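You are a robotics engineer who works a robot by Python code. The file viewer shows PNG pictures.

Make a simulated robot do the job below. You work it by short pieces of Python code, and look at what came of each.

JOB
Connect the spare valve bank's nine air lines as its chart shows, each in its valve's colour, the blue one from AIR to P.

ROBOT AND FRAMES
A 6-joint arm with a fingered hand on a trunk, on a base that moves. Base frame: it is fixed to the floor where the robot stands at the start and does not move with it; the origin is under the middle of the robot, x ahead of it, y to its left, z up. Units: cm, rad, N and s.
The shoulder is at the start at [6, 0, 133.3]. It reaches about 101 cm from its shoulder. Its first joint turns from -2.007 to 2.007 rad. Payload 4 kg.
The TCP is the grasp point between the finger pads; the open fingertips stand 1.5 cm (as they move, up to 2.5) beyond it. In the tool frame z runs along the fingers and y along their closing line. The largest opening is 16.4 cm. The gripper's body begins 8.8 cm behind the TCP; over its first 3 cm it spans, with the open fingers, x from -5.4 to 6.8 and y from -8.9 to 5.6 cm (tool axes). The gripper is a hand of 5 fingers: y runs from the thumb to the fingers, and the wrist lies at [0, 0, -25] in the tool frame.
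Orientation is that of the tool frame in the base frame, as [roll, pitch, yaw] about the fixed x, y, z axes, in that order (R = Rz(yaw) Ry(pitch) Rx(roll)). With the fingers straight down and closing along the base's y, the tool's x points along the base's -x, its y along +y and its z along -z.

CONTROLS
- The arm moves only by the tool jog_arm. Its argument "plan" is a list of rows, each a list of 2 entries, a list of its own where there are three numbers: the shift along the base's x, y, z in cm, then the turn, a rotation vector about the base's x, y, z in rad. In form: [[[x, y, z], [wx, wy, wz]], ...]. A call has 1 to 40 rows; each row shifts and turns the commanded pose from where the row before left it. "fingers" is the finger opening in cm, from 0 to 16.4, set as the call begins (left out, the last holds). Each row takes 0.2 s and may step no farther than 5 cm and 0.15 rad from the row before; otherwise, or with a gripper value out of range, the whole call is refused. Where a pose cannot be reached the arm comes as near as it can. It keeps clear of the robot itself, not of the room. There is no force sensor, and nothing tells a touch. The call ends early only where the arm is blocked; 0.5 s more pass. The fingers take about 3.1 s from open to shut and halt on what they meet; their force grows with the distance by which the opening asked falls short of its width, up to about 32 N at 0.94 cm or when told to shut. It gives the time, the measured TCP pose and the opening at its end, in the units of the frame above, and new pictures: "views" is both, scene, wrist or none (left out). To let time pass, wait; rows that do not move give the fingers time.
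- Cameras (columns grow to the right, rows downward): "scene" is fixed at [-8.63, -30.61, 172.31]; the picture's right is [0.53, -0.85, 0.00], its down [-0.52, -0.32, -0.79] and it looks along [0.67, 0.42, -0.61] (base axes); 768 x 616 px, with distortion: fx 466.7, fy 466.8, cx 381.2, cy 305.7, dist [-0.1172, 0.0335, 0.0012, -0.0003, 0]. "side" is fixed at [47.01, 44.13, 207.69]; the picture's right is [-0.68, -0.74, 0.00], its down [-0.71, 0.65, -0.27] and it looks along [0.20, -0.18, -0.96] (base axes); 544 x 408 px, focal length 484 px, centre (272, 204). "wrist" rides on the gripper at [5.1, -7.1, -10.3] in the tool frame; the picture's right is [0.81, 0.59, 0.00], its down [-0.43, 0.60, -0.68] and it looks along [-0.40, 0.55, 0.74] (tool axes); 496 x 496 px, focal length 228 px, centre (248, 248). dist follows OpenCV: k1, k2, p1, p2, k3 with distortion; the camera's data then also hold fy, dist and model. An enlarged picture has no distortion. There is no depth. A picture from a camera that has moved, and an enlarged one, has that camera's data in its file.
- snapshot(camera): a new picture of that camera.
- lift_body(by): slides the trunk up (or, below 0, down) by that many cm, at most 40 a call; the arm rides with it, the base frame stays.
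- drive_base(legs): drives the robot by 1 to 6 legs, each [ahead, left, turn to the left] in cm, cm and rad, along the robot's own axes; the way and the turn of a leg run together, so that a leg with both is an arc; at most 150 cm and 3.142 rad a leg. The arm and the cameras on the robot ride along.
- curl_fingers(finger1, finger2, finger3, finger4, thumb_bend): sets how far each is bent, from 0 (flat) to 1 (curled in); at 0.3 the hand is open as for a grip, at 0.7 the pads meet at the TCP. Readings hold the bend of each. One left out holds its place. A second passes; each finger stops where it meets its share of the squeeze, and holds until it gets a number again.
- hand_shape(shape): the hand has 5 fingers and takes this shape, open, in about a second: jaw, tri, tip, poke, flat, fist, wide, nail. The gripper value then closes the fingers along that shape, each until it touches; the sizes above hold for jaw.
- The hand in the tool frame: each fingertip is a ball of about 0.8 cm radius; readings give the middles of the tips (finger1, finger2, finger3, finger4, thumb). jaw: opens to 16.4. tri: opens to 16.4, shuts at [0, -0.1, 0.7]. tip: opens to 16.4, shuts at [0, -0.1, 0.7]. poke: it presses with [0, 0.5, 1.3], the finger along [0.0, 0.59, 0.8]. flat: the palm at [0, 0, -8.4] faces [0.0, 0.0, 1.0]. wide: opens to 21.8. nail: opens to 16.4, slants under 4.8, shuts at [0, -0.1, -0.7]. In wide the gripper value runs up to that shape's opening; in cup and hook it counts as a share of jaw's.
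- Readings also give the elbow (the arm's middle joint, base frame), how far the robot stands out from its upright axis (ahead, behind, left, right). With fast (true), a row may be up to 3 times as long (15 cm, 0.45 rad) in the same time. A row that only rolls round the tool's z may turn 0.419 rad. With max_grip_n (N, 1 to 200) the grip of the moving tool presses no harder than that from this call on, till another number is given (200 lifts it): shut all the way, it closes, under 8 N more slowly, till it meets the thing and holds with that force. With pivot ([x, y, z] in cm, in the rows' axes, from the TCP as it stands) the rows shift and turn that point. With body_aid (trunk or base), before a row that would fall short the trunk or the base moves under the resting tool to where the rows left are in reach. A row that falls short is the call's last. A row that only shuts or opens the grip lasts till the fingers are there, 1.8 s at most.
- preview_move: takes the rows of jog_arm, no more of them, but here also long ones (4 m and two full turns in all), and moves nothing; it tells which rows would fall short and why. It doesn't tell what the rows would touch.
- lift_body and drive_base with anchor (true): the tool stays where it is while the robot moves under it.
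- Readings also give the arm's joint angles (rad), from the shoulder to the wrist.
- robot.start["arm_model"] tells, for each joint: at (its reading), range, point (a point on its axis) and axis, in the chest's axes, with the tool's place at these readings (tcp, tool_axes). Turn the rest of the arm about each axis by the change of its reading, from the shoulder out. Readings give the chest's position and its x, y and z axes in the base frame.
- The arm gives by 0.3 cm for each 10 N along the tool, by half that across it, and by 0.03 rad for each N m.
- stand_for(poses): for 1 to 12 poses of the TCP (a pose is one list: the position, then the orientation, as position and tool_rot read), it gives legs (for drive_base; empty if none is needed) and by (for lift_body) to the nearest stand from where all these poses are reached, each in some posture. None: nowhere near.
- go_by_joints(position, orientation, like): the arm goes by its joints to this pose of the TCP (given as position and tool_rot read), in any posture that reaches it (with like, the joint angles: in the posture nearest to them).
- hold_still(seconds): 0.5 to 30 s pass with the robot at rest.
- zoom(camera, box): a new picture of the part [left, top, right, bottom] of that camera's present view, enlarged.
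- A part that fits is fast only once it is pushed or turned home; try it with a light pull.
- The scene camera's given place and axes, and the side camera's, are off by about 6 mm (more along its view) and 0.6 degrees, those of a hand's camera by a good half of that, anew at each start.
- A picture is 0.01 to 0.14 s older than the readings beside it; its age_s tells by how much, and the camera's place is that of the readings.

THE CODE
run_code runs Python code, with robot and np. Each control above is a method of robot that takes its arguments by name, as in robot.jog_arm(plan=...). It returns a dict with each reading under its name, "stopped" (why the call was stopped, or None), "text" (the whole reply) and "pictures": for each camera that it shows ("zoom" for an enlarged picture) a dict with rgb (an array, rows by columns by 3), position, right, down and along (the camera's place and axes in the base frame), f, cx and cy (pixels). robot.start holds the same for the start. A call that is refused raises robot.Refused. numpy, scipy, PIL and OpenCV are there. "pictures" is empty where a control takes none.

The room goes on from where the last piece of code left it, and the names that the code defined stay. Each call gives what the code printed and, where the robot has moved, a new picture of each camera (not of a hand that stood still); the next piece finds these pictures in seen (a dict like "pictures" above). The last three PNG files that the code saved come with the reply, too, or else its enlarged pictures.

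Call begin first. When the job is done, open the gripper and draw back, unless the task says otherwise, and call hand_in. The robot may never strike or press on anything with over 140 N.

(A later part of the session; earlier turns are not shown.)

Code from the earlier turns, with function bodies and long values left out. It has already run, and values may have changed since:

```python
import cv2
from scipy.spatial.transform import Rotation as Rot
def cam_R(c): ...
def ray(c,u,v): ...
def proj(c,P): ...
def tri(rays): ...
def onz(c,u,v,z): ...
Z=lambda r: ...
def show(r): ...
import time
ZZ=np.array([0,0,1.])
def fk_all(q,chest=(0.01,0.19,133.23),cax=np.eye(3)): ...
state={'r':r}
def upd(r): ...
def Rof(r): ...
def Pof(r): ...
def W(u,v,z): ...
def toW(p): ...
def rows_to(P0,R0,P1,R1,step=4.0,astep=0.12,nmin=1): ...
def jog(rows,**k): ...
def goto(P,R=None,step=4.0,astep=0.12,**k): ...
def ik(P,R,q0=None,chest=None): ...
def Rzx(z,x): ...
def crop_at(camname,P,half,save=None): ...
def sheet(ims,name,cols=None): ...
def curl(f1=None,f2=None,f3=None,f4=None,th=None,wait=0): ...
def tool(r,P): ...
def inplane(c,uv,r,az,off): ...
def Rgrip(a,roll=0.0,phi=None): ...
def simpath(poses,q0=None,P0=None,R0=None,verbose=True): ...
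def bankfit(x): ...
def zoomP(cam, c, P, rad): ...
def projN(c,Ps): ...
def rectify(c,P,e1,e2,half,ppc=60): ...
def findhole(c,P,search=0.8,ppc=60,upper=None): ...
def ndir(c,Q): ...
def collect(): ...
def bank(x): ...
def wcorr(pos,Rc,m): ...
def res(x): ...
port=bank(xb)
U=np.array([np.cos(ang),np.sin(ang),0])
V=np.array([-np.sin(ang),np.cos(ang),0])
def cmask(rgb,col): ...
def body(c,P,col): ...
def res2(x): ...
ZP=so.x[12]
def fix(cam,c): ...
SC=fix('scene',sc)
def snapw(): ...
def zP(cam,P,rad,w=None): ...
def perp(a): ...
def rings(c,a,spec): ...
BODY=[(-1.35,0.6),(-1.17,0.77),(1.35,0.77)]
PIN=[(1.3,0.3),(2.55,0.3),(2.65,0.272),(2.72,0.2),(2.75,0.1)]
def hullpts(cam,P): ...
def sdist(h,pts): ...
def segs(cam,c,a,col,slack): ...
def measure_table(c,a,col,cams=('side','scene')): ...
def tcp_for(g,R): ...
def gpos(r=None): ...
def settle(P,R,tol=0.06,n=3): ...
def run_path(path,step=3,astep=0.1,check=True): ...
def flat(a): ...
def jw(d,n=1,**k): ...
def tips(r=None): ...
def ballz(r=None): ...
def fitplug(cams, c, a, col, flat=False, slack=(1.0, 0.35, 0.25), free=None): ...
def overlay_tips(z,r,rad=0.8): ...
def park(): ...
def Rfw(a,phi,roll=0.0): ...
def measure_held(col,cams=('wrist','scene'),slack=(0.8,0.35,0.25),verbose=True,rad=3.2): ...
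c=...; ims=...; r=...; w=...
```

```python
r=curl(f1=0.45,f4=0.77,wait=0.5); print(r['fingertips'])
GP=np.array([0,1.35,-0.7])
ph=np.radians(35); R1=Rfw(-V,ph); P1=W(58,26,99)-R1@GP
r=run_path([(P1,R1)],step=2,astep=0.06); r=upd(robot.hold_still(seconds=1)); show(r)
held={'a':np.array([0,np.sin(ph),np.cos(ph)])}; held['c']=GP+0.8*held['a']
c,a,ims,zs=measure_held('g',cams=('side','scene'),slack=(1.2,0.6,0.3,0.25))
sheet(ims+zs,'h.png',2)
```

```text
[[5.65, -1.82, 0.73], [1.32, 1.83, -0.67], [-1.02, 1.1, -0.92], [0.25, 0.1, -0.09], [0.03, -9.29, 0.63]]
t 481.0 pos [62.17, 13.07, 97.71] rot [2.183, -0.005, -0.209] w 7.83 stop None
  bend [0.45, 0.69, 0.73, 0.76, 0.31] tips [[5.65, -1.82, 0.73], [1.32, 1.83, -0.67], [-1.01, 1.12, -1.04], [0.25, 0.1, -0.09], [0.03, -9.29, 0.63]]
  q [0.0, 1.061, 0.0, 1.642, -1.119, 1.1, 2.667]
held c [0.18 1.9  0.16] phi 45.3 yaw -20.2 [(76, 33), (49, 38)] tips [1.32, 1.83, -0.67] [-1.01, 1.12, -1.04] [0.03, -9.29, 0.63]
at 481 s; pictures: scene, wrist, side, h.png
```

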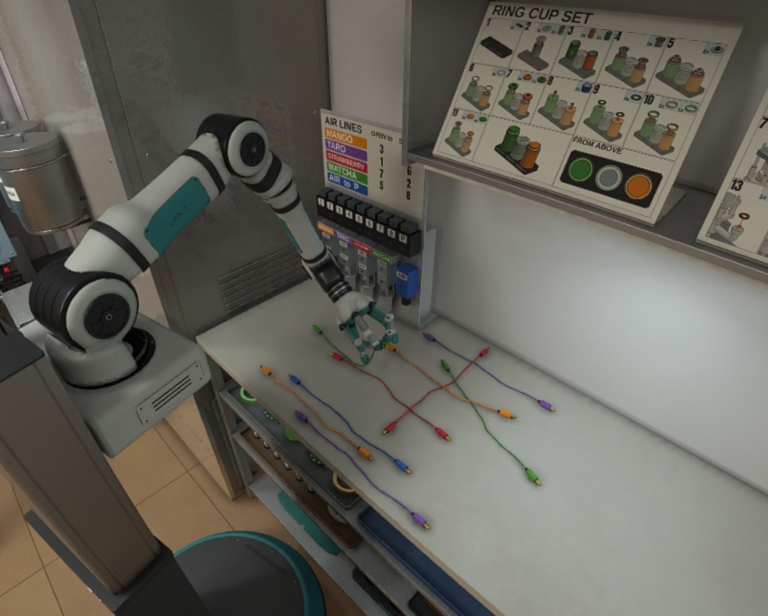

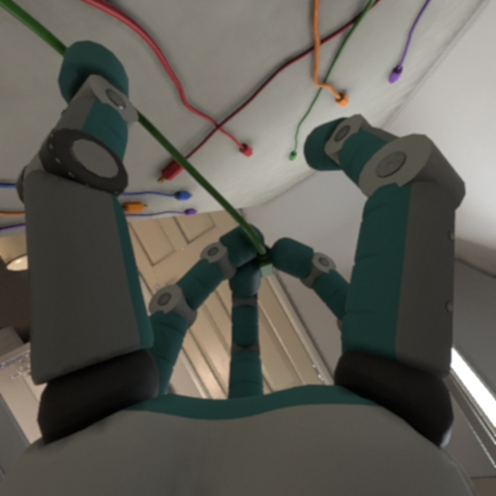

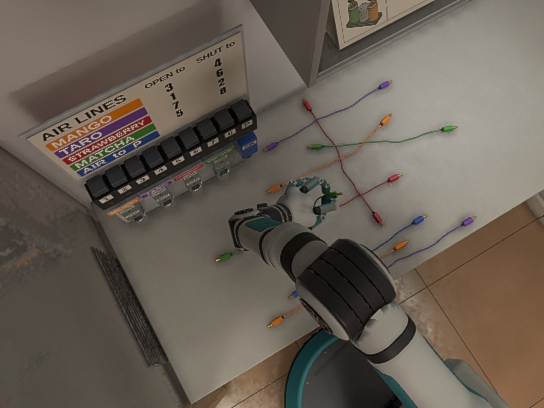

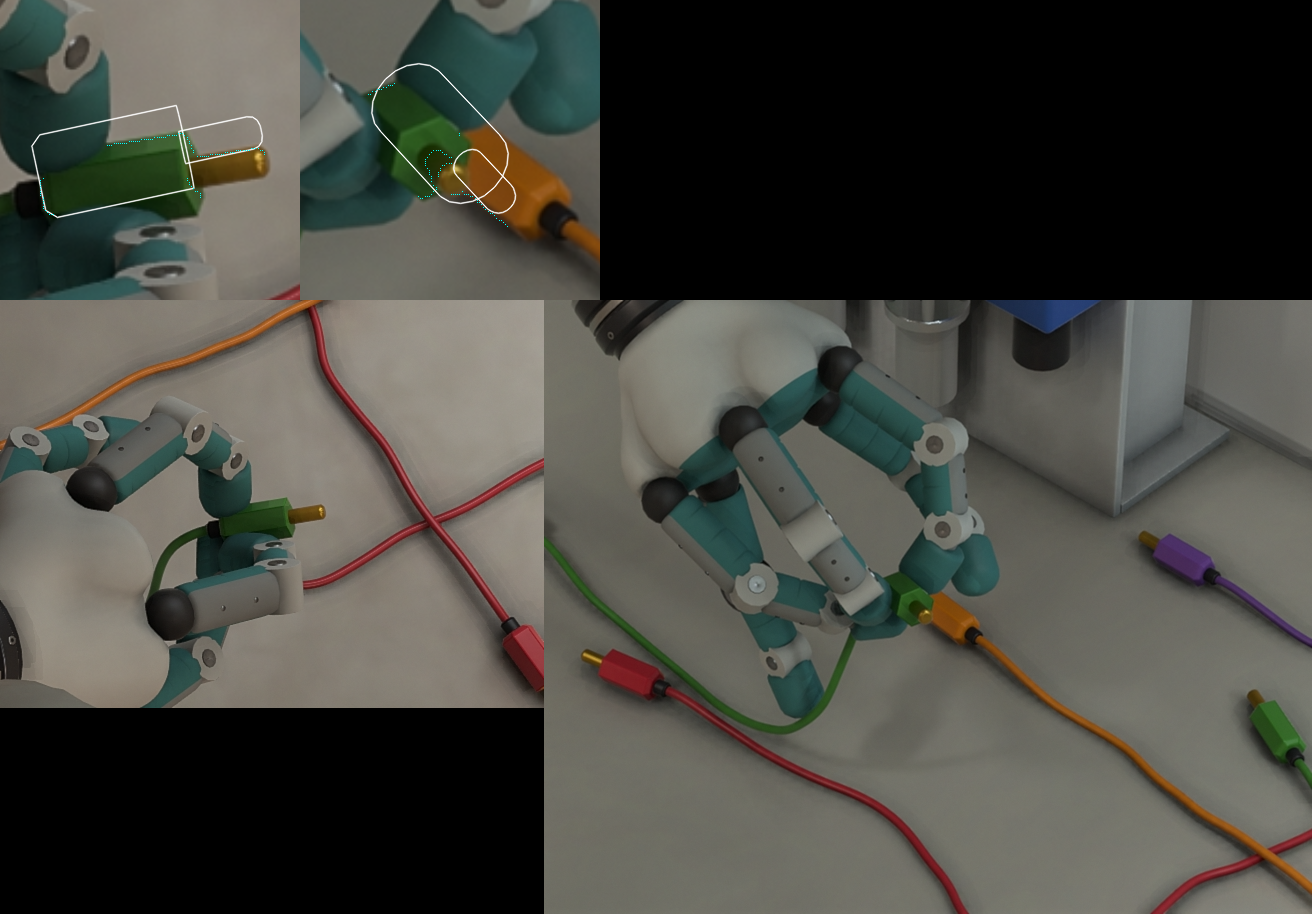

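```python
def classes(rgb,col):
    h=cv2.cvtColor(cv2.GaussianBlur(rgb,(0,0),0.8),cv2.COLOR_RGB2HSV_FULL).astype(np.float32); Hh=h[...,0]*360/256;S=h[...,1]/255;Vv=h[...,2]/255
    teal=((Hh>150)&(Hh<198)&(S>0.3)); mb=cmask(rgb,col).astype(bool)&~teal
    mp=((Hh>35)&(Hh<64)&(S>0.42)&(Vv>0.08))&~mb
    return mb,mp,teal
def coarse(cams,c,a,col,sp=0.5,sa=0.3,flat_=False,iters=14,N=140,seed=0):
    rng=np.random.default_rng(seed); c=np.array(c,float);a=np.array(a,float)/np.linalg.norm(a); e1,e2=perp(a); D=[]
    for cam in cams:
        ppc=cam['f']/((c-cam['position'])@cam['along']); k=min(1,18/ppc); mb,mp,tl=classes(cam['rgb'],col)
        mb=cv2.morphologyEx(mb.astype(np.uint8),cv2.MORPH_OPEN,np.ones((int(0.42*ppc)|1,)*2,np.uint8)).astype(bool)
        ot=~(mb|mp|tl)
        sb=(mb*1.0-0.35*ot-0.05*tl+0.0*mp).astype(np.float32); spn=(mp*3.0-1.0*ot-0.1*tl+0.0*mb).astype(np.float32)
        f=lambda m:np.cumsum(np.pad(cv2.resize(m,None,fx=k,fy=k,interpolation=cv2.INTER_AREA),((0,0),(1,0))),1)
        D.append((cam,k,cv2.resize(sb,None,fx=k,fy=k,interpolation=cv2.INTER_AREA),cv2.resize(spn,None,fx=k,fy=k,interpolation=cv2.INTER_AREA),(ppc*k)**2))
    def un(x):
        aa=a+e1*x[3]+e2*x[4]; return c+x[:3],aa/np.linalg.norm(aa)
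    def score(x):
        cc,aa=un(x); B_=rings(cc,aa,BODY);P_=rings(cc,aa,PIN[::2]); s_=0
        for cam,k,sb,spn,ar in D:
            for pts,m in ((B_,sb),(P_,spn)):
                p=projN(cam,pts)*k-.5; x0,y0=np.floor(p.min(0)).astype(int); x1,y1=np.ceil(p.max(0)).astype(int)+1
                x0=max(x0,0);y0=max(y0,0);x1=min(x1,m.shape[1]);y1=min(y1,m.shape[0])
                if x1<=x0 or y1<=y0: continue
                t=np.zeros((y1-y0,x1-x0),np.uint8); cv2.fillConvexPoly(t,cv2.convexHull(np.round((p-[x0,y0])*16).astype(np.int32)),1,8,4)
                s_+=float((m[y0:y1,x0:x1]*t).sum())/ar
        return s_-0.02*np.sum((x/sg0)**2)
    sg0=np.array([sp,sp,0.08 if flat_ else sp,sa,0.04 if flat_ else sa]); mu=np.zeros(5); C_=np.diag(sg0**2)
    for it in range(iters):
        X=rng.multivariate_normal(mu,C_,N*(3 if it==0 else 1)); S_=np.array([score(x) for x in X]); E=X[np.argsort(-S_)[:N//7]]
        d=E-mu; C_=0.35*C_+0.65*(d.T@d)/len(E)*0.9+np.eye(5)*1e-5; mu=E.mean(0)
    return un(mu)+(score(mu),)
def measure_held(col,cams=('side','scene'),search=True,verbose=True,rad=3.2,sp=0.4,sa=0.25):
    r=state['r']; R=Rof(r); c=Pof(r)+R@held['c']; a=R@held['a']; w=snapw() if 'wrist' in cams else None
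    zs=[zP(cam,c+1.0*a,rad,w) for cam in cams]; s_=0
    if search: c,a,s_=coarse(zs,c,a,col,sp,sa)
    c,a,ims,n=fitplug(zs,c,a,col,slack=(0.25,0.15))
    held['c']=R.T@(c-Pof(r)); held['a']=R.T@a; A_=held['a']
    if verbose: print('held c',held['c'],'phi %.1f yaw %.1f'%(np.degrees(np.arctan2(A_[1],A_[2])),np.degrees(np.arcsin(A_[0]))),n,'score %.1f'%s_,'| W',toW(c),toW(a))
    return c,a,ims,zs
r=jw([-3,0,0],3); r=upd(robot.hold_still(seconds=0.5))
t0=time.time(); c,a,ims,zs=measure_held('g'); print(time.time()-t0)
sheet(ims,'h.png',2)
```

```text
held c [-0.19  2.    0.09] phi 60.7 yaw -25.1 [(89, 77), (63, 33)] score 7.1 | W [54.61 24.89 99.19] [-0.43 -0.82  0.39]
5.07637357711792
at 483 s; pictures: scene, wrist, side, h.png
```

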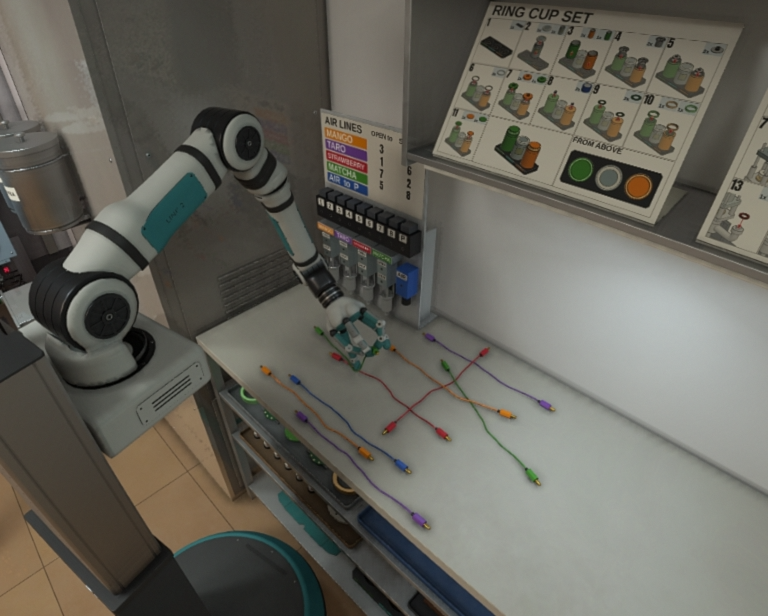

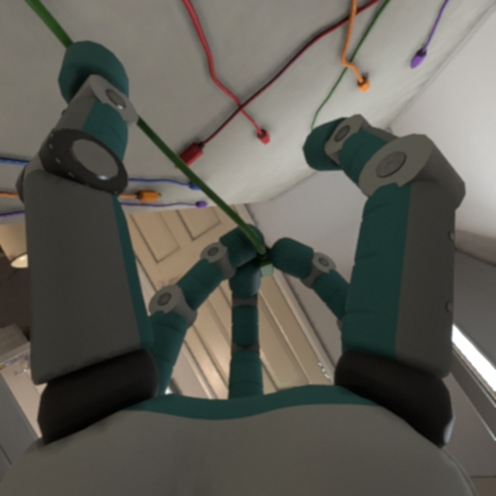

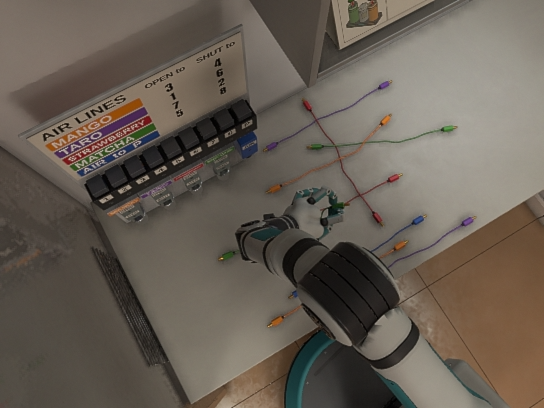

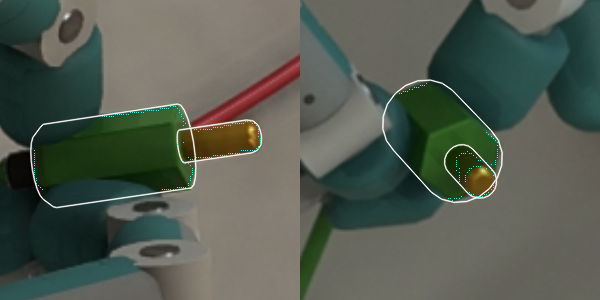

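```python
for k in port: pass
print({k:tuple(np.round(toW(p),2)) for k,p in port.items()})
def Rins(roll,d=None):
    d=U if d is None else np.array(d,float)/np.linalg.norm(d)
    at=held['a']/np.linalg.norm(held['a']); ut=np.array([0,0.35,-1.0]); ut=ut-at*(ut@at); ut/=np.linalg.norm(ut)
    up=ZZ-d*(ZZ@d); up/=np.linalg.norm(up); up=Rot.from_rotvec(-d*roll).as_matrix()@up
    return np.array([d,up,np.cross(d,up)]).T@np.array([at,ut,np.cross(at,ut)])
def tipT(): return held['c']+2.75*held['a']
def tcp_tip(Pt,R): return np.array(Pt)-R@tipT()
R1=Rins(np.radians(35)); print(toW(R1[:,2]),toW(R1[:,1]))
Rm=Rfw(U*0.7-V*0.7,np.radians(65))
path=[(W(56,36,103),Rm),(tcp_tip(port['GS']-9*U+2*ZZ,R1),R1),(tcp_tip(port['GS']-3*U,R1),R1)]
simpath(path)
r=run_path(path,step=2,astep=0.06); r=settle(*path[-1]); show(r)
c,a,ims,zs=measure_held('g')
sheet(ims+zs,'h.png',2)
```

```text
{'1': (np.float64(76.25), np.float64(68.15), np.float64(112.73)), '2': (np.float64(76.25), np.float64(64.14), np.float64(112.73)), '3': (np.float64(76.25), np.float64(60.14), np.float64(112.73)), '4': (np.float64(76.25), np.float64(56.14), np.float64(112.73)), '5': (np.float64(76.25), np.float64(52.13), np.float64(112.73)), '6': (np.float64(76.25), np.float64(48.13), np.float64(112.73)), '7': (np.float64(76.25), np.float64(44.13), np.float64(112.73)), '8': (np.float64(76.25), np.float64(40.12), np.float64(112.73)), 'P': (np.float64(76.25), np.float64(36.12), np.float64(112.73)), 'MO': (np.float64(76.25), np.float64(66.94), np.float64(103.43)), 'MS': (np.float64(76.25), np.float64(66.94), np.float64(99.23)), 'TO': (np.float64(76.25), np.float64(59.13), np.float64(103.43)), 'TS': (np.float64(76.25), np.float64(59.13), np.float64(99.23)), 'SO': (np.float64(76.25), np.float64(51.33), np.float64(103.43)), 'SS': (np.float64(76.25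), np.float64(51.33), np.float64(99.23)), 'GO': (np.float64(76.25), np.float64(43.53), np.float64(103.43)), 'GS': (np.float64(76.25), np.float64(43.53), np.float64(99.23)), 'AIR': (np.float64(76.25), np.float64(36.12), np.float64(101.43))}
[ 0.44 -0.39 -0.81] [0.79 0.6  0.14]
  q [ 0.02  0.59  0.    2.1  -1.1   0.4   2.  ] worst 0.00 maxstep 0.13 min|q6| 0.40
  q [-0.14  0.79  0.    1.89 -1.36  0.56  0.98] worst 0.00 maxstep 0.13 min|q6| 0.40
  q [-0.1   0.93  0.    1.66 -1.25  0.57  0.82] worst 0.00 maxstep 0.13 min|q6| 0.40
t 496.5 pos [76.14, 26.97, 98.96] rot [2.956, 0.618, 1.89] w 7.81 stop None
  bend [0.45, 0.69, 0.73, 0.76, 0.31] tips [[5.65, -1.82, 0.73], [1.32, 1.83, -0.67], [-1.01, 1.12, -1.04], [0.29, 0.1, -0.21], [0.03, -9.29, 0.63]]
  q [-0.103, 0.918, 0.0, 1.676, -1.276, 0.567, 0.845]
held c [-0.94  2.86  0.3 ] phi 50.1 yaw 4.0 [(0, 0), (0, 32)] score -1.3 | W [71.42 43.51 99.7 ] [ 0.86  0.25 -0.44]
at 496 s; pictures: scene, wrist, side, h.png
```

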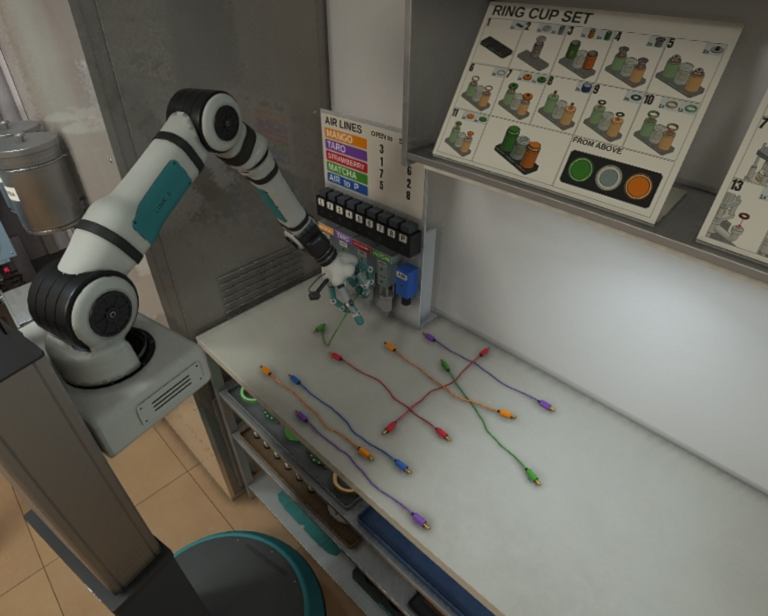

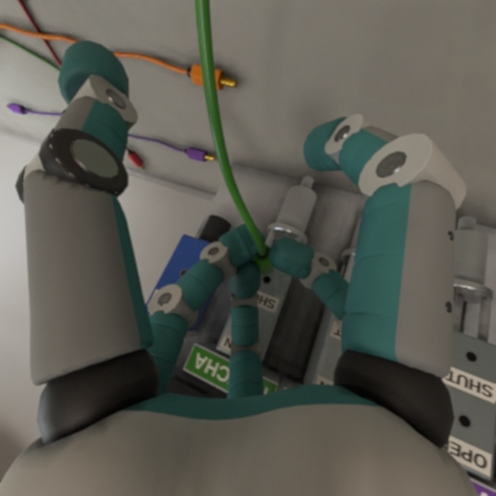

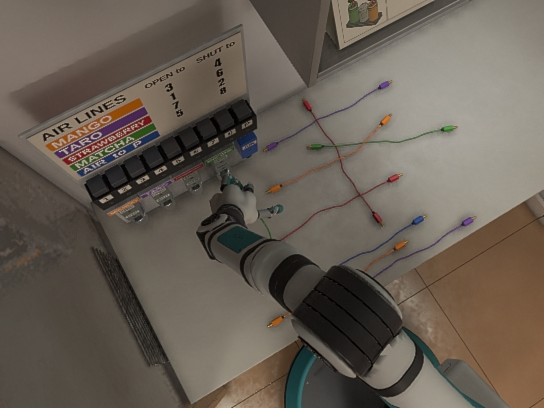

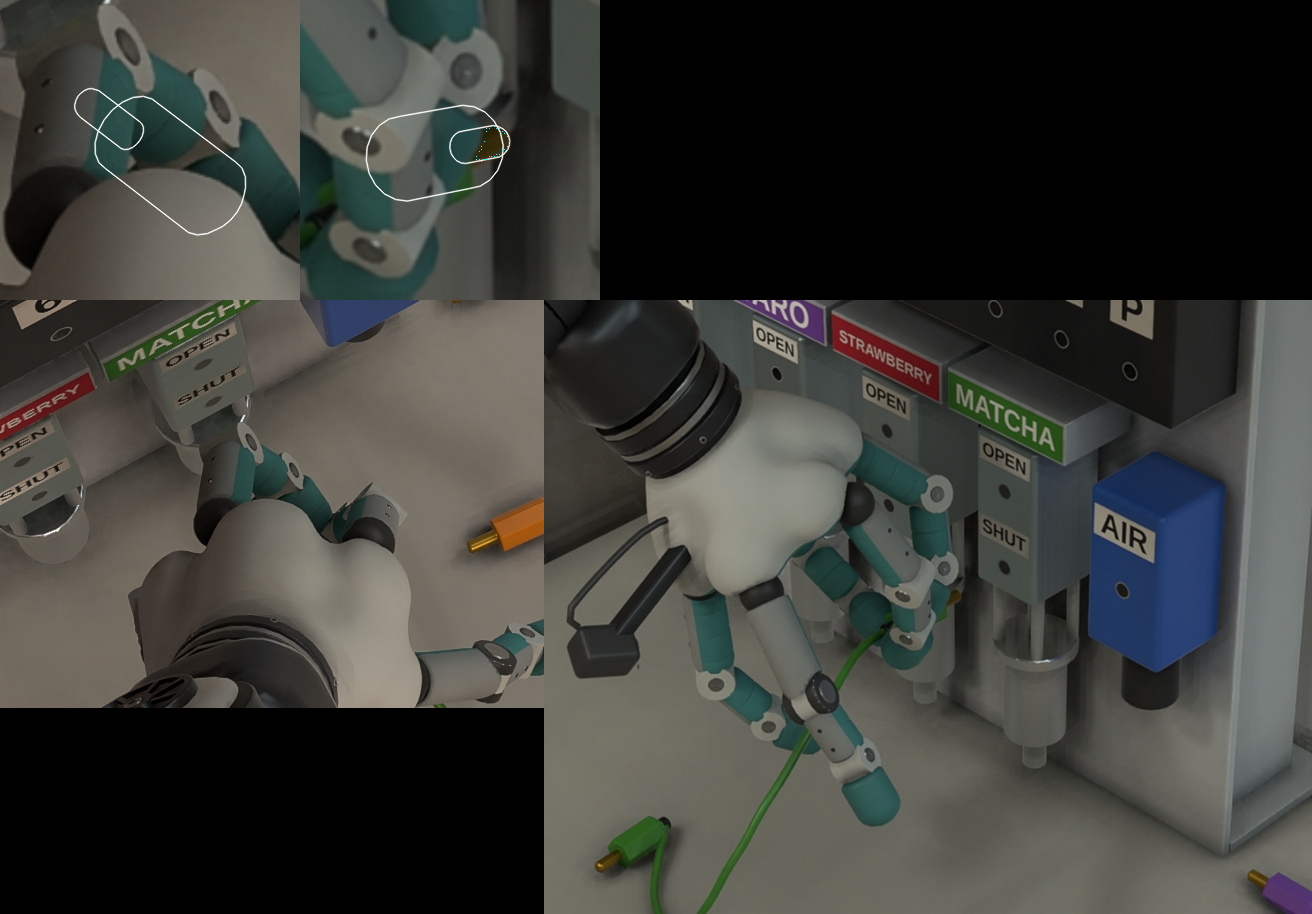

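```python
held={'c':np.array([-0.19,2.0,0.09]),'a':np.array([-0.424,0.79,0.443])}
r=jw([-12,-3,-2],8)
ims=[]
def two(rad=3.5):
    r=state['r']; w=snapw(); c=Pof(r)+Rof(r)@np.array([0,1,0])
    return [cv2.resize(zP('wrist',c,rad,w)['rgb'],(400,400)),cv2.resize(zP('scene',c,4)['rgb'][100:500,130:630],(500,400))]
r=curl(f1=0.1,f4=0.1,wait=2.0); print(r['fingertips']); ims+=two()
for b_ in [0.68,0.74,0.79]:
    r=curl(th=b_,wait=1.5); print(b_,r['bend'],r['fingertips']); ims+=two()
sheet(ims,'h.png',4)
```

```text
[[10.4, -3.39, -0.66], [1.44, 1.76, -0.52], [-1.09, 1.11, -0.89], [-5.56, -1.76, 1.56], [0.03, -9.29, 0.63]]
0.68 [0.1, 0.68, 0.73, 0.18, 0.7] [[10.87, -3.49, -0.78], [1.44, 1.76, -0.52], [-1.09, 1.11, -0.89], [-9.84, -3.16, -0.04], [-0.01, -1.17, 0.68]]
0.74 [0.1, 0.67, 0.73, 0.1, 0.77] [[10.87, -3.49, -0.78], [1.45, 1.82, -0.48], [-1.09, 1.08, -0.95], [-10.92, -3.5, -0.74], [-0.03, 0.18, -0.17]]
0.79 [0.1, 0.68, 0.72, 0.1, 0.81] [[10.87, -3.49, -0.78], [1.3, 1.78, -0.57], [-1.26, 1.25, -0.96], [-10.92, -3.5, -0.74], [-0.04, 0.74, -0.67]]
at 510 s; pictures: scene, wrist, side, h.png
```

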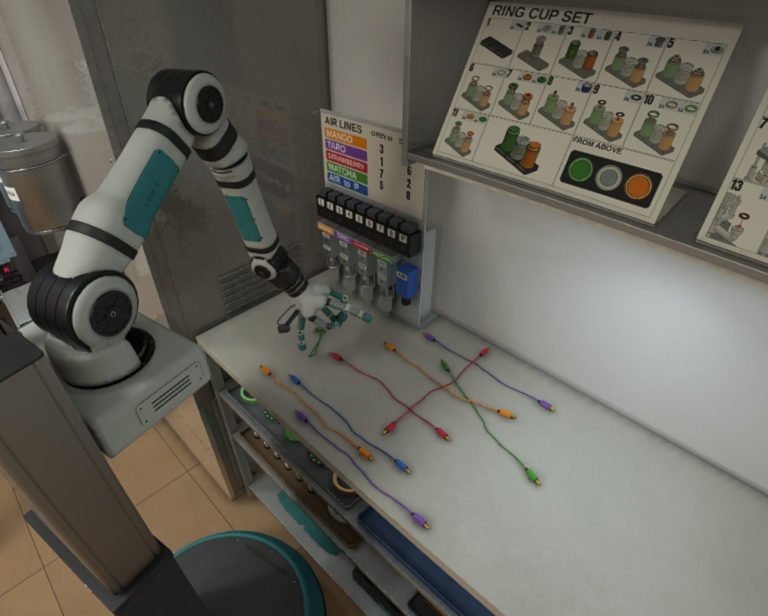

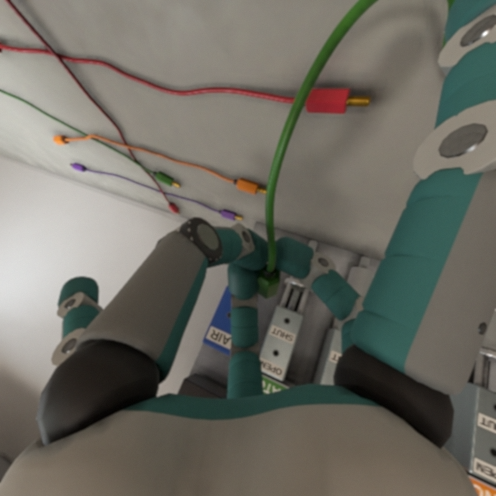

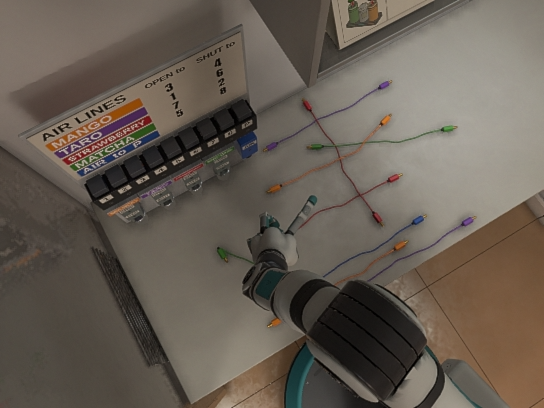

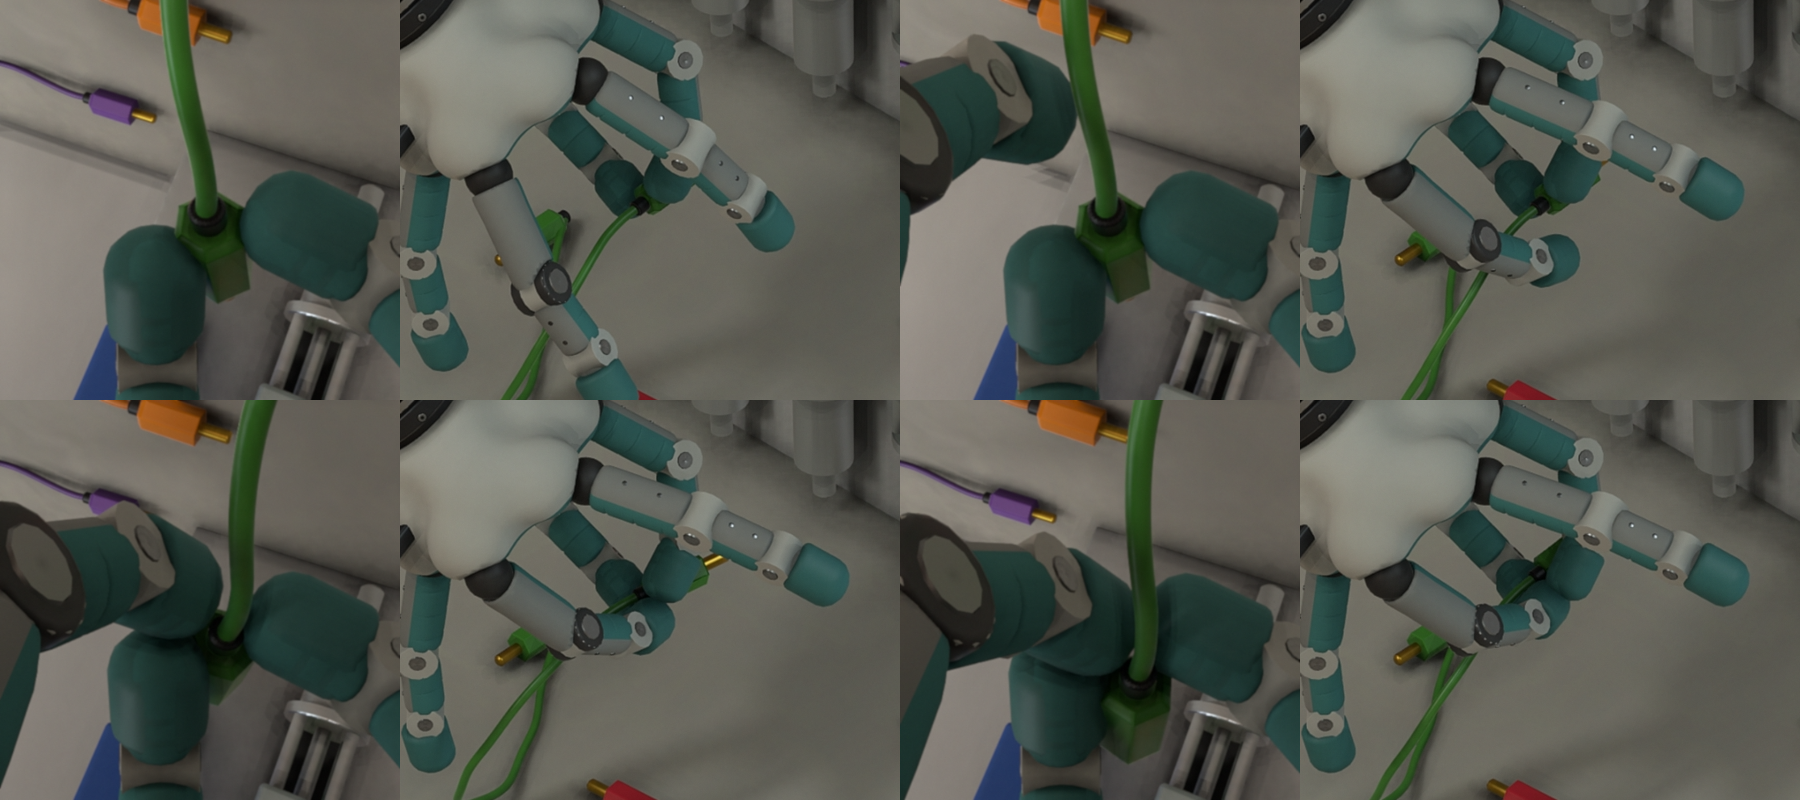

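```python
Rn=Rfw(-V,np.radians(90))
path=[(W(62,34,93),Rfw(U*0.7-V*0.7,np.radians(90))),(W(63,26,88),Rn),(W(63,24,86.0),Rn)]
r=run_path(path,step=1.5,astep=0.06); r=upd(robot.hold_still(seconds=0.5))
ims=two()
r=jw([0,0,0.4],1,fingers=5.0); r=upd(robot.hold_still(seconds=0.5)); r=jw([0,0,7],5); r=upd(robot.hold_still(seconds=0.5))
sheet(ims+two(8),'h.png',4)
```

```text
at 523 s; pictures: scene, wrist, side, h.png
```

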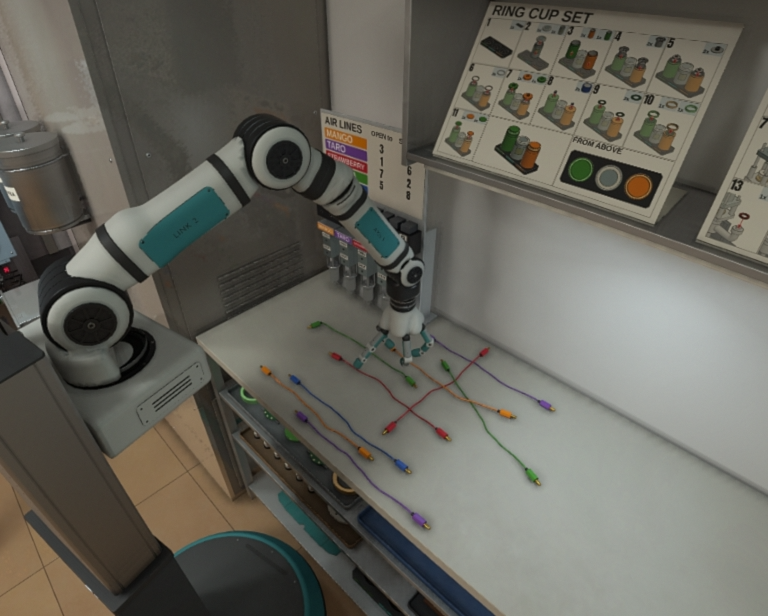

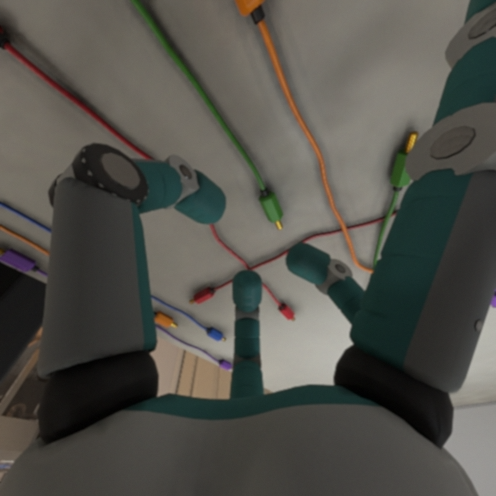

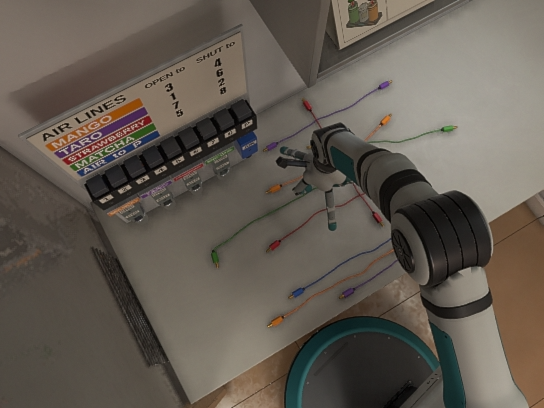

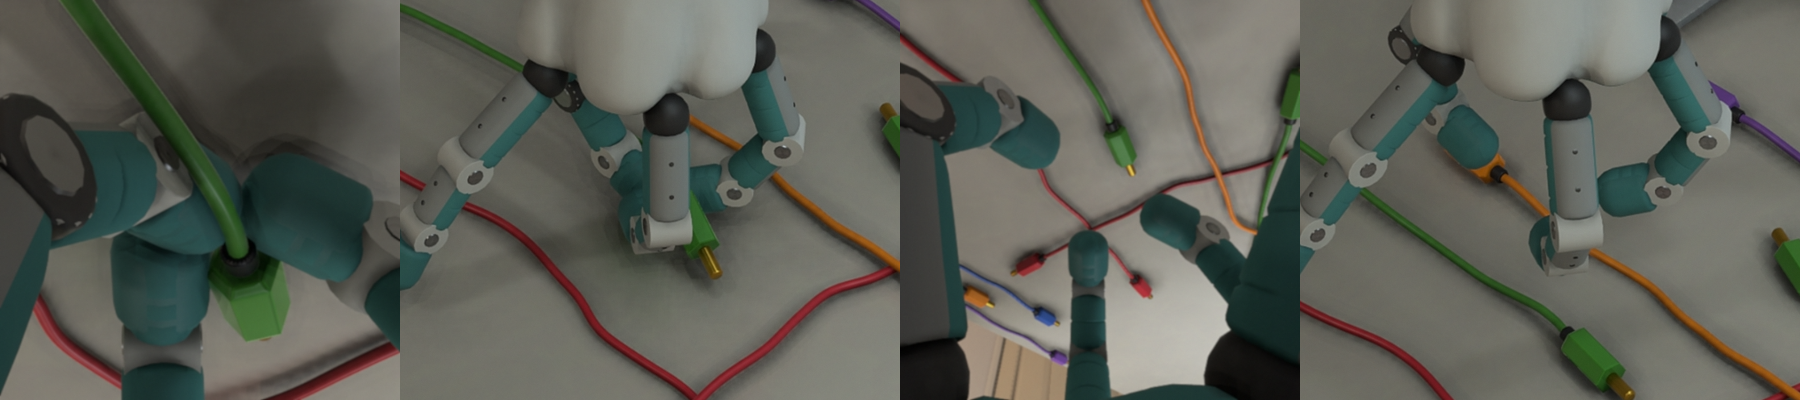

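```python
def measure_table(c,a,col,cams=('side','scene'),sp=0.8,sa=0.4,verbose=True):
    w=snapw() if 'wrist' in cams else None
    c=np.r_[c[:2],85.72]; a=flat(a)
    zs=[zP(cam,c+0.5*a,4.5,w) for cam in cams]
    c,a,s_=coarse(zs,c,a,col,sp,sa,flat_=True,iters=10,N=100)
    c,a,ims,n=fitplug(zs,c,a,col,flat=True,slack=(0.3,0.2))
    if verbose: print('plug',toW(c),toW(a),n,'score %.1f'%s_)
    return c,a,ims
def mv(d,n=1,wait=0.5,**k):
    r=jog([[list(map(float,np.array(d,float)/n)),[0,0,0]]]*n,**k)
    return upd(robot.hold_still(seconds=wait)) if wait else r
def hover23(c,a,pitch=8,yc=1.8,h=4.0,via=()):
    Rn=Rfw(flat(a),np.radians(90+pitch)); P_=np.r_[c[:2],85.8]-Rn@np.array([0,yc,-0.72])
    r=run_path(list(via)+[(P_+h*ZZ,Rn)],step=3,astep=0.1); return upd(robot.hold_still(seconds=0.5))
def grab23(c,a,pitch=8,yc=1.8,op=1.4,press=0.08):
    Rn=Rfw(flat(a),np.radians(90+pitch)); P_=np.r_[c[:2],85.8]-Rn@np.array([0,yc,-0.72])
    r=goto(P_+2*ZZ,Rn,step=1.5,fingers=4.8); r=settle(P_+2*ZZ,Rn,n=1)
    e=Pof(r)-P_; r=mv([-e[0],-e[1],0.7-e[2]],3); e=Pof(r)-P_
    r=mv([-e[0]*.7,-e[1]*.7,0.25-e[2]],2,fingers=3.5); e=Pof(r)-P_
    r=mv([0,0,-e[2]-press],2); b0=ballz(); e=Pof(r)-P_
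    r=mv([0,0,-0.1],1,fingers=op); print('down',toW(e),b0,'closed',ballz(),r['fingertips'][1],r['fingertips'][2])
    held['c']=Rn.T@(np.r_[c[:2],85.72]-P_); held['a']=Rn.T@flat(a)
    return r
c_,a_,ims=measure_table(onz(SC,412,383,ZP),-V,'g',cams=('wrist','scene'))
r=hover23(c_,a_)
c_,a_,ims=measure_table(c_,a_,'g',cams=('wrist','scene'),sp=0.3,sa=0.1)
r=grab23(c_,a_,yc=1.4); i1=two()
r=mv([0,0,3],6); print(r['fingertips']); i2=two()
sheet(i1+i2,'h.png',4)
```

```text
plug [63.23 20.51 85.71] [-0.2  -0.98 -0.  ] [(349, 78), (151, 57)] score 10.0
plug [63.22 20.63 85.7 ] [-0.21 -0.98  0.01] [(315, 82), (99, 56)] score 6.4
down [-0.05  0.07 -0.  ] [1.66 0.82 0.88 1.72 1.4 ] closed [0.91 1.31 1.37 0.87 1.94] [0.88, 1.06, -1.43] [-0.74, 0.87, -1.47]
[[11.3, -3.72, -1.19], [0.87, 1.23, -0.69], [-0.97, 1.13, -0.79], [-10.95, -3.62, -0.9], [0.04, -1.6, -0.72]]
at 535 s; pictures: scene, wrist, side, h.png
```

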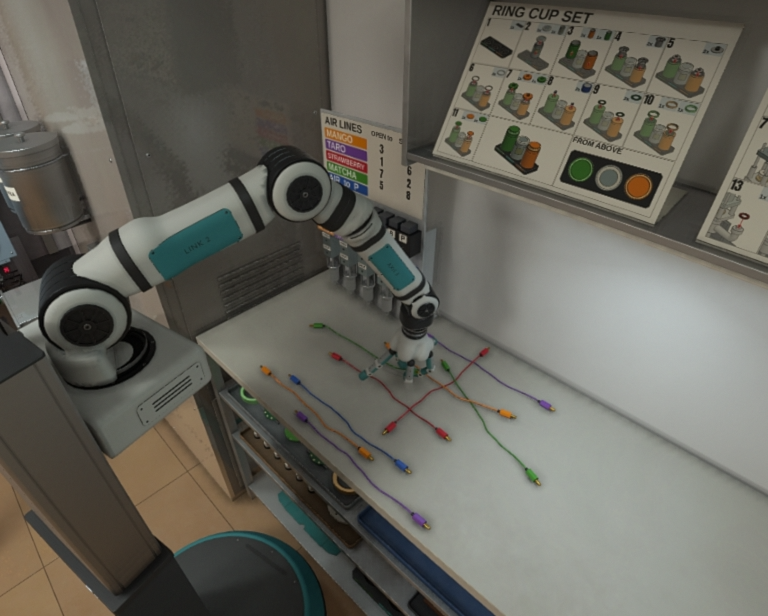

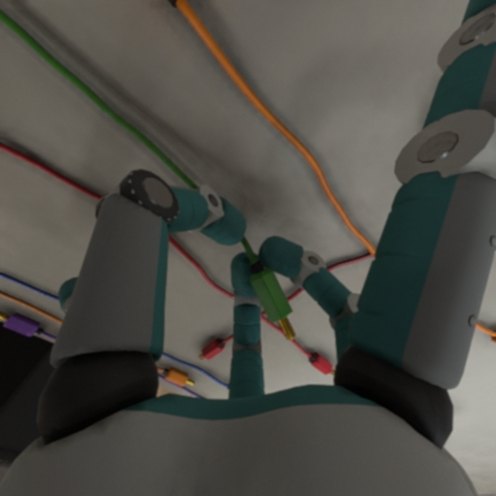

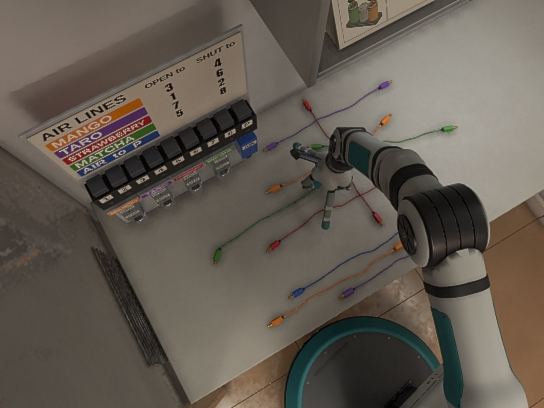

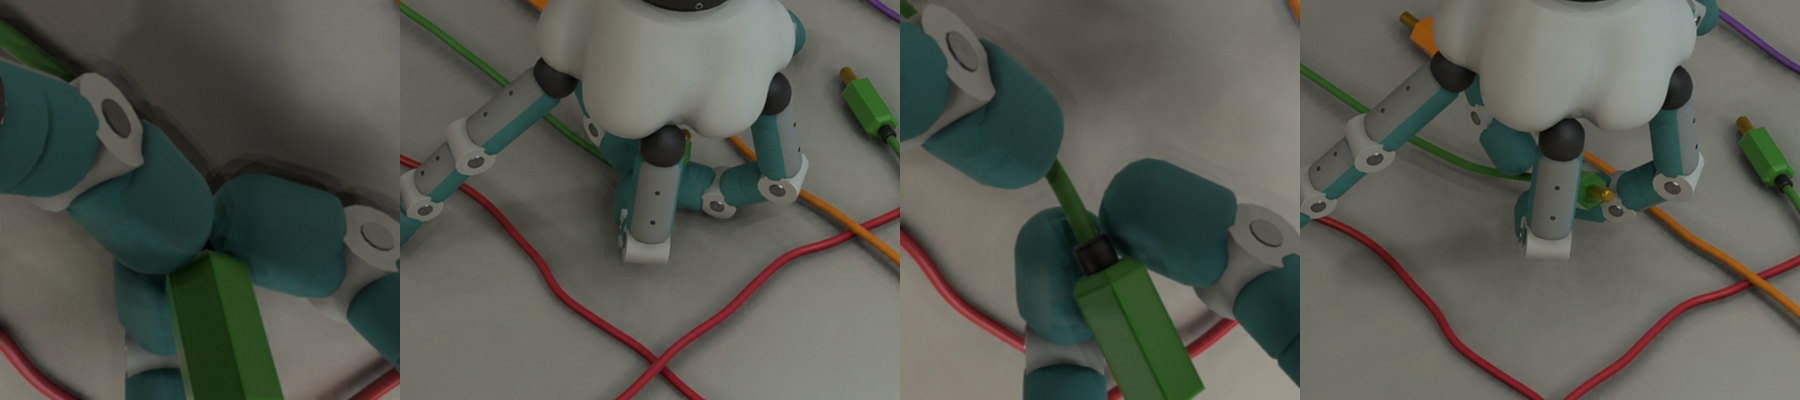

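```python
r=mv([0,0,-2.3],4); r=mv([0,0,0],1,fingers=5.5); r=mv([0,0,7],4,fingers=4.8)
c_,a_,ims=measure_table(c_,a_,'g',cams=('wrist','scene'),sp=1.2)
def pose_b(c,a,th,back,yp=1.7,zb=85.8,zt=-0.72):
    a=flat(a); R=Rgrip(a,0,np.radians(90-th)); return np.r_[(c-back*a)[:2],zb]-R@np.array([0,yp,zt]),R
P_,Rb=pose_b(c_,a_,22,0.7)
r=run_path([(P_+10*ZZ,Rfw(U,np.pi/2)),(P_+8*ZZ,Rb),(P_+4*ZZ,Rb)]); r=upd(robot.hold_still(seconds=0.5))
c_,a_,ims=measure_table(c_,a_,'g',cams=('wrist','scene'),sp=0.3,sa=0.1)
def descend(P_,R,op0=4.8,op1=3.6,press=0.05):
    r=goto(P_+2*ZZ,R,step=1.5,fingers=op0); r=settle(P_+2*ZZ,R,n=1)
    e=Pof(r)-P_; r=mv([-e[0],-e[1],0.9-e[2]],3); e=Pof(r)-P_
    r=mv([-e[0]*.7,-e[1]*.7,0.45-e[2]],2,fingers=op1); e=Pof(r)-P_
    r=mv([0,0,-e[2]-press],2); print('down',toW(Pof(r)-P_),ballz()); return r
P_,Rb=pose_b(c_,a_,22,0.7)
r=descend(P_,Rb); ims=two()
r=mv([0,0,-0.15],1,fingers=1.8,max_grip_n=8); print(ballz(),r['fingertips']); ims+=two()
r=mv([0,0,-0.15],1,fingers=0.3); print(ballz(),r['fingertips']); ims+=two()
r=mv([0,0,3],6); print(r['fingertips']); ims+=two()
sheet(ims,'h.png',4)
```

```text
plug [62.62 18.51 85.72] [-0.22 -0.98  0.01] [(300, 77), (154, 53)] score 9.4
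plug [62.84 18.63 85.67] [-0.2  -0.98 -0.02] [(297, 121), (149, 54)] score 11.0
down [0.02 0.06 0.17] [3.38 0.82 0.87 3.37 2.56]
[2.47 0.96 0.9  2.56 2.31] [[10.8, -3.46, -0.55], [1.36, 1.67, -0.89], [-1.31, 1.61, -0.79], [-10.7, -3.4, -0.58], [0.04, -1.86, -0.96]]
[1.37 0.97 1.   1.52 2.29] [[9.07, -3.0, 0.48], [1.26, 1.3, -0.75], [-1.28, 1.19, -0.72], [-9.03, -3.01, 0.42], [-0.06, -1.43, -1.08]]
[[9.07, -3.0, 0.48], [1.3, 1.15, -0.72], [-1.28, 1.04, -0.79], [-9.01, -2.92, 0.46], [0.09, -1.23, -1.07]]
at 560 s; pictures: scene, wrist, side, h.png
```

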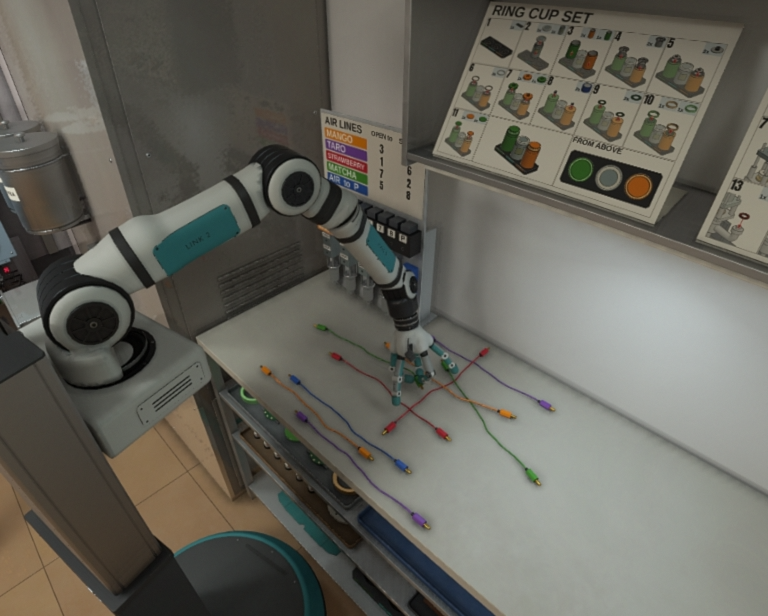

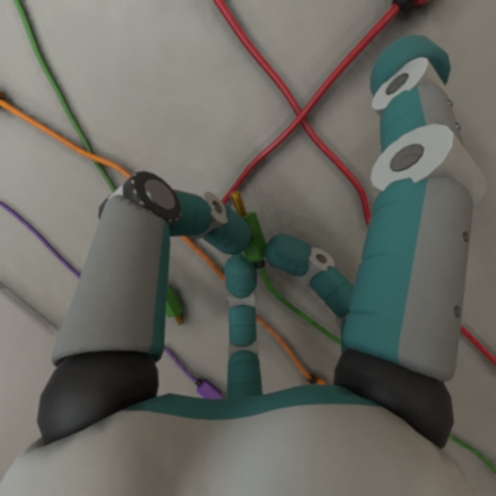

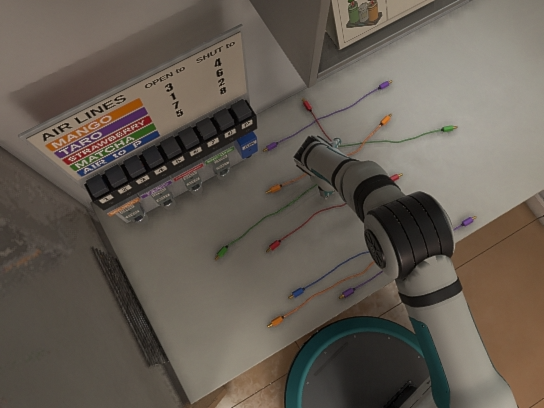

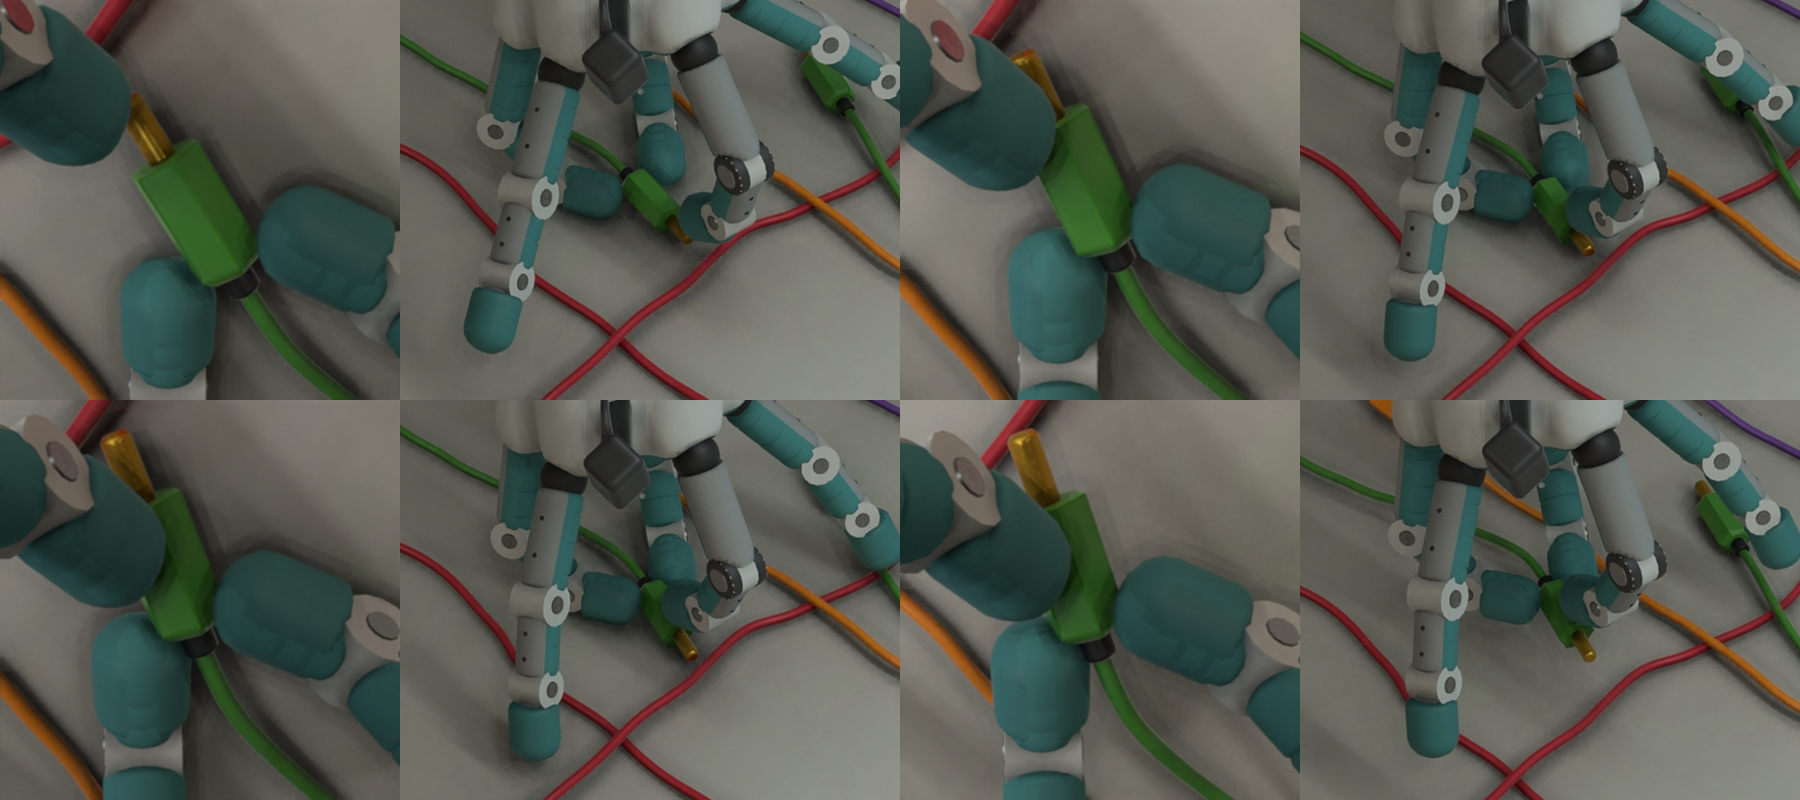

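```python
def measure_held(col,cams=('wrist','scene'),search=True,verbose=True,rad=3.2,sp=0.4,sa=0.25):
    r=state['r']; R=Rof(r); c=Pof(r)+R@held['c']; a=R@held['a']; w=snapw() if 'wrist' in cams else None
    zs=[zP(cam,c+1.0*a,rad,w) for cam in cams]; s_=0
    if search: c,a,s_=coarse(zs,c,a,col,sp,sa,iters=12,N=110)
    c,a,ims,n=fitplug(zs,c,a,col,slack=(0.25,0.15))
    held['c']=R.T@(c-Pof(r)); held['a']=R.T@a; A_=held['a']
    if verbose: print('held c',held['c'],'phi %.1f yaw %.1f'%(np.degrees(np.arctan2(-A_[1],A_[2])),np.degrees(np.arcsin(A_[0]))),n,'score %.1f'%s_,'| tip W',toW(c+2.75*a),toW(a))
    return c,a,ims,zs
held={'c':np.array([0,0.3,0]),'a':np.array([0,-0.8,0.6])}
c,a,ims,zs=measure_held('g')
for F in [8,15,25]:
    r=mv([0,0,0],1,fingers=0,max_grip_n=F,wait=2); print(F,r['fingertips'])
    c,a,im,zs=measure_held('g'); ims+=im
sheet(ims,'h.png',4)
```

```text
held c [0.01 0.05 0.04] phi 56.7 yaw 10.2 [(95, 100), (79, 63)] score 7.7 | tip W [61.71 15.07 87.74] [-0.36 -0.91 -0.2 ]
8 [[9.07, -3.0, 0.48], [1.3, 1.15, -0.72], [-1.28, 1.04, -0.79], [-9.01, -2.92, 0.46], [0.09, -1.23, -1.07]]
held c [-0.02  0.1   0.1 ] phi 64.0 yaw 12.7 [(92, 93), (79, 63)] score 7.7 | tip W [61.62 15.08 88.02] [-0.4  -0.91 -0.07]
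15 [[8.89, -2.96, 0.49], [1.28, 0.92, -0.83], [-1.2, 0.89, -0.9], [-8.85, -2.89, 0.47], [-0.03, -0.86, -1.42]]
held c [-0.01 -0.27 -0.09] phi 57.7 yaw 11.0 [(62, 100), (89, 63)] score 5.0 | tip W [61.64 14.83 88.02] [-0.37 -0.91 -0.18]
25 [[8.89, -2.96, 0.49], [1.02, 0.23, -0.77], [-1.05, -0.67, -1.06], [-8.85, -2.89, 0.47], [0.01, 0.79, -1.87]]
held c [ 0.83 -1.62 -0.41] phi 88.2 yaw 42.2 [(171, 107), (111, 63)] score 7.9 | tip W [59.43 14.84 90.  ] [-0.79 -0.56  0.25]
at 568 s; pictures: scene, wrist, side, h.png
```

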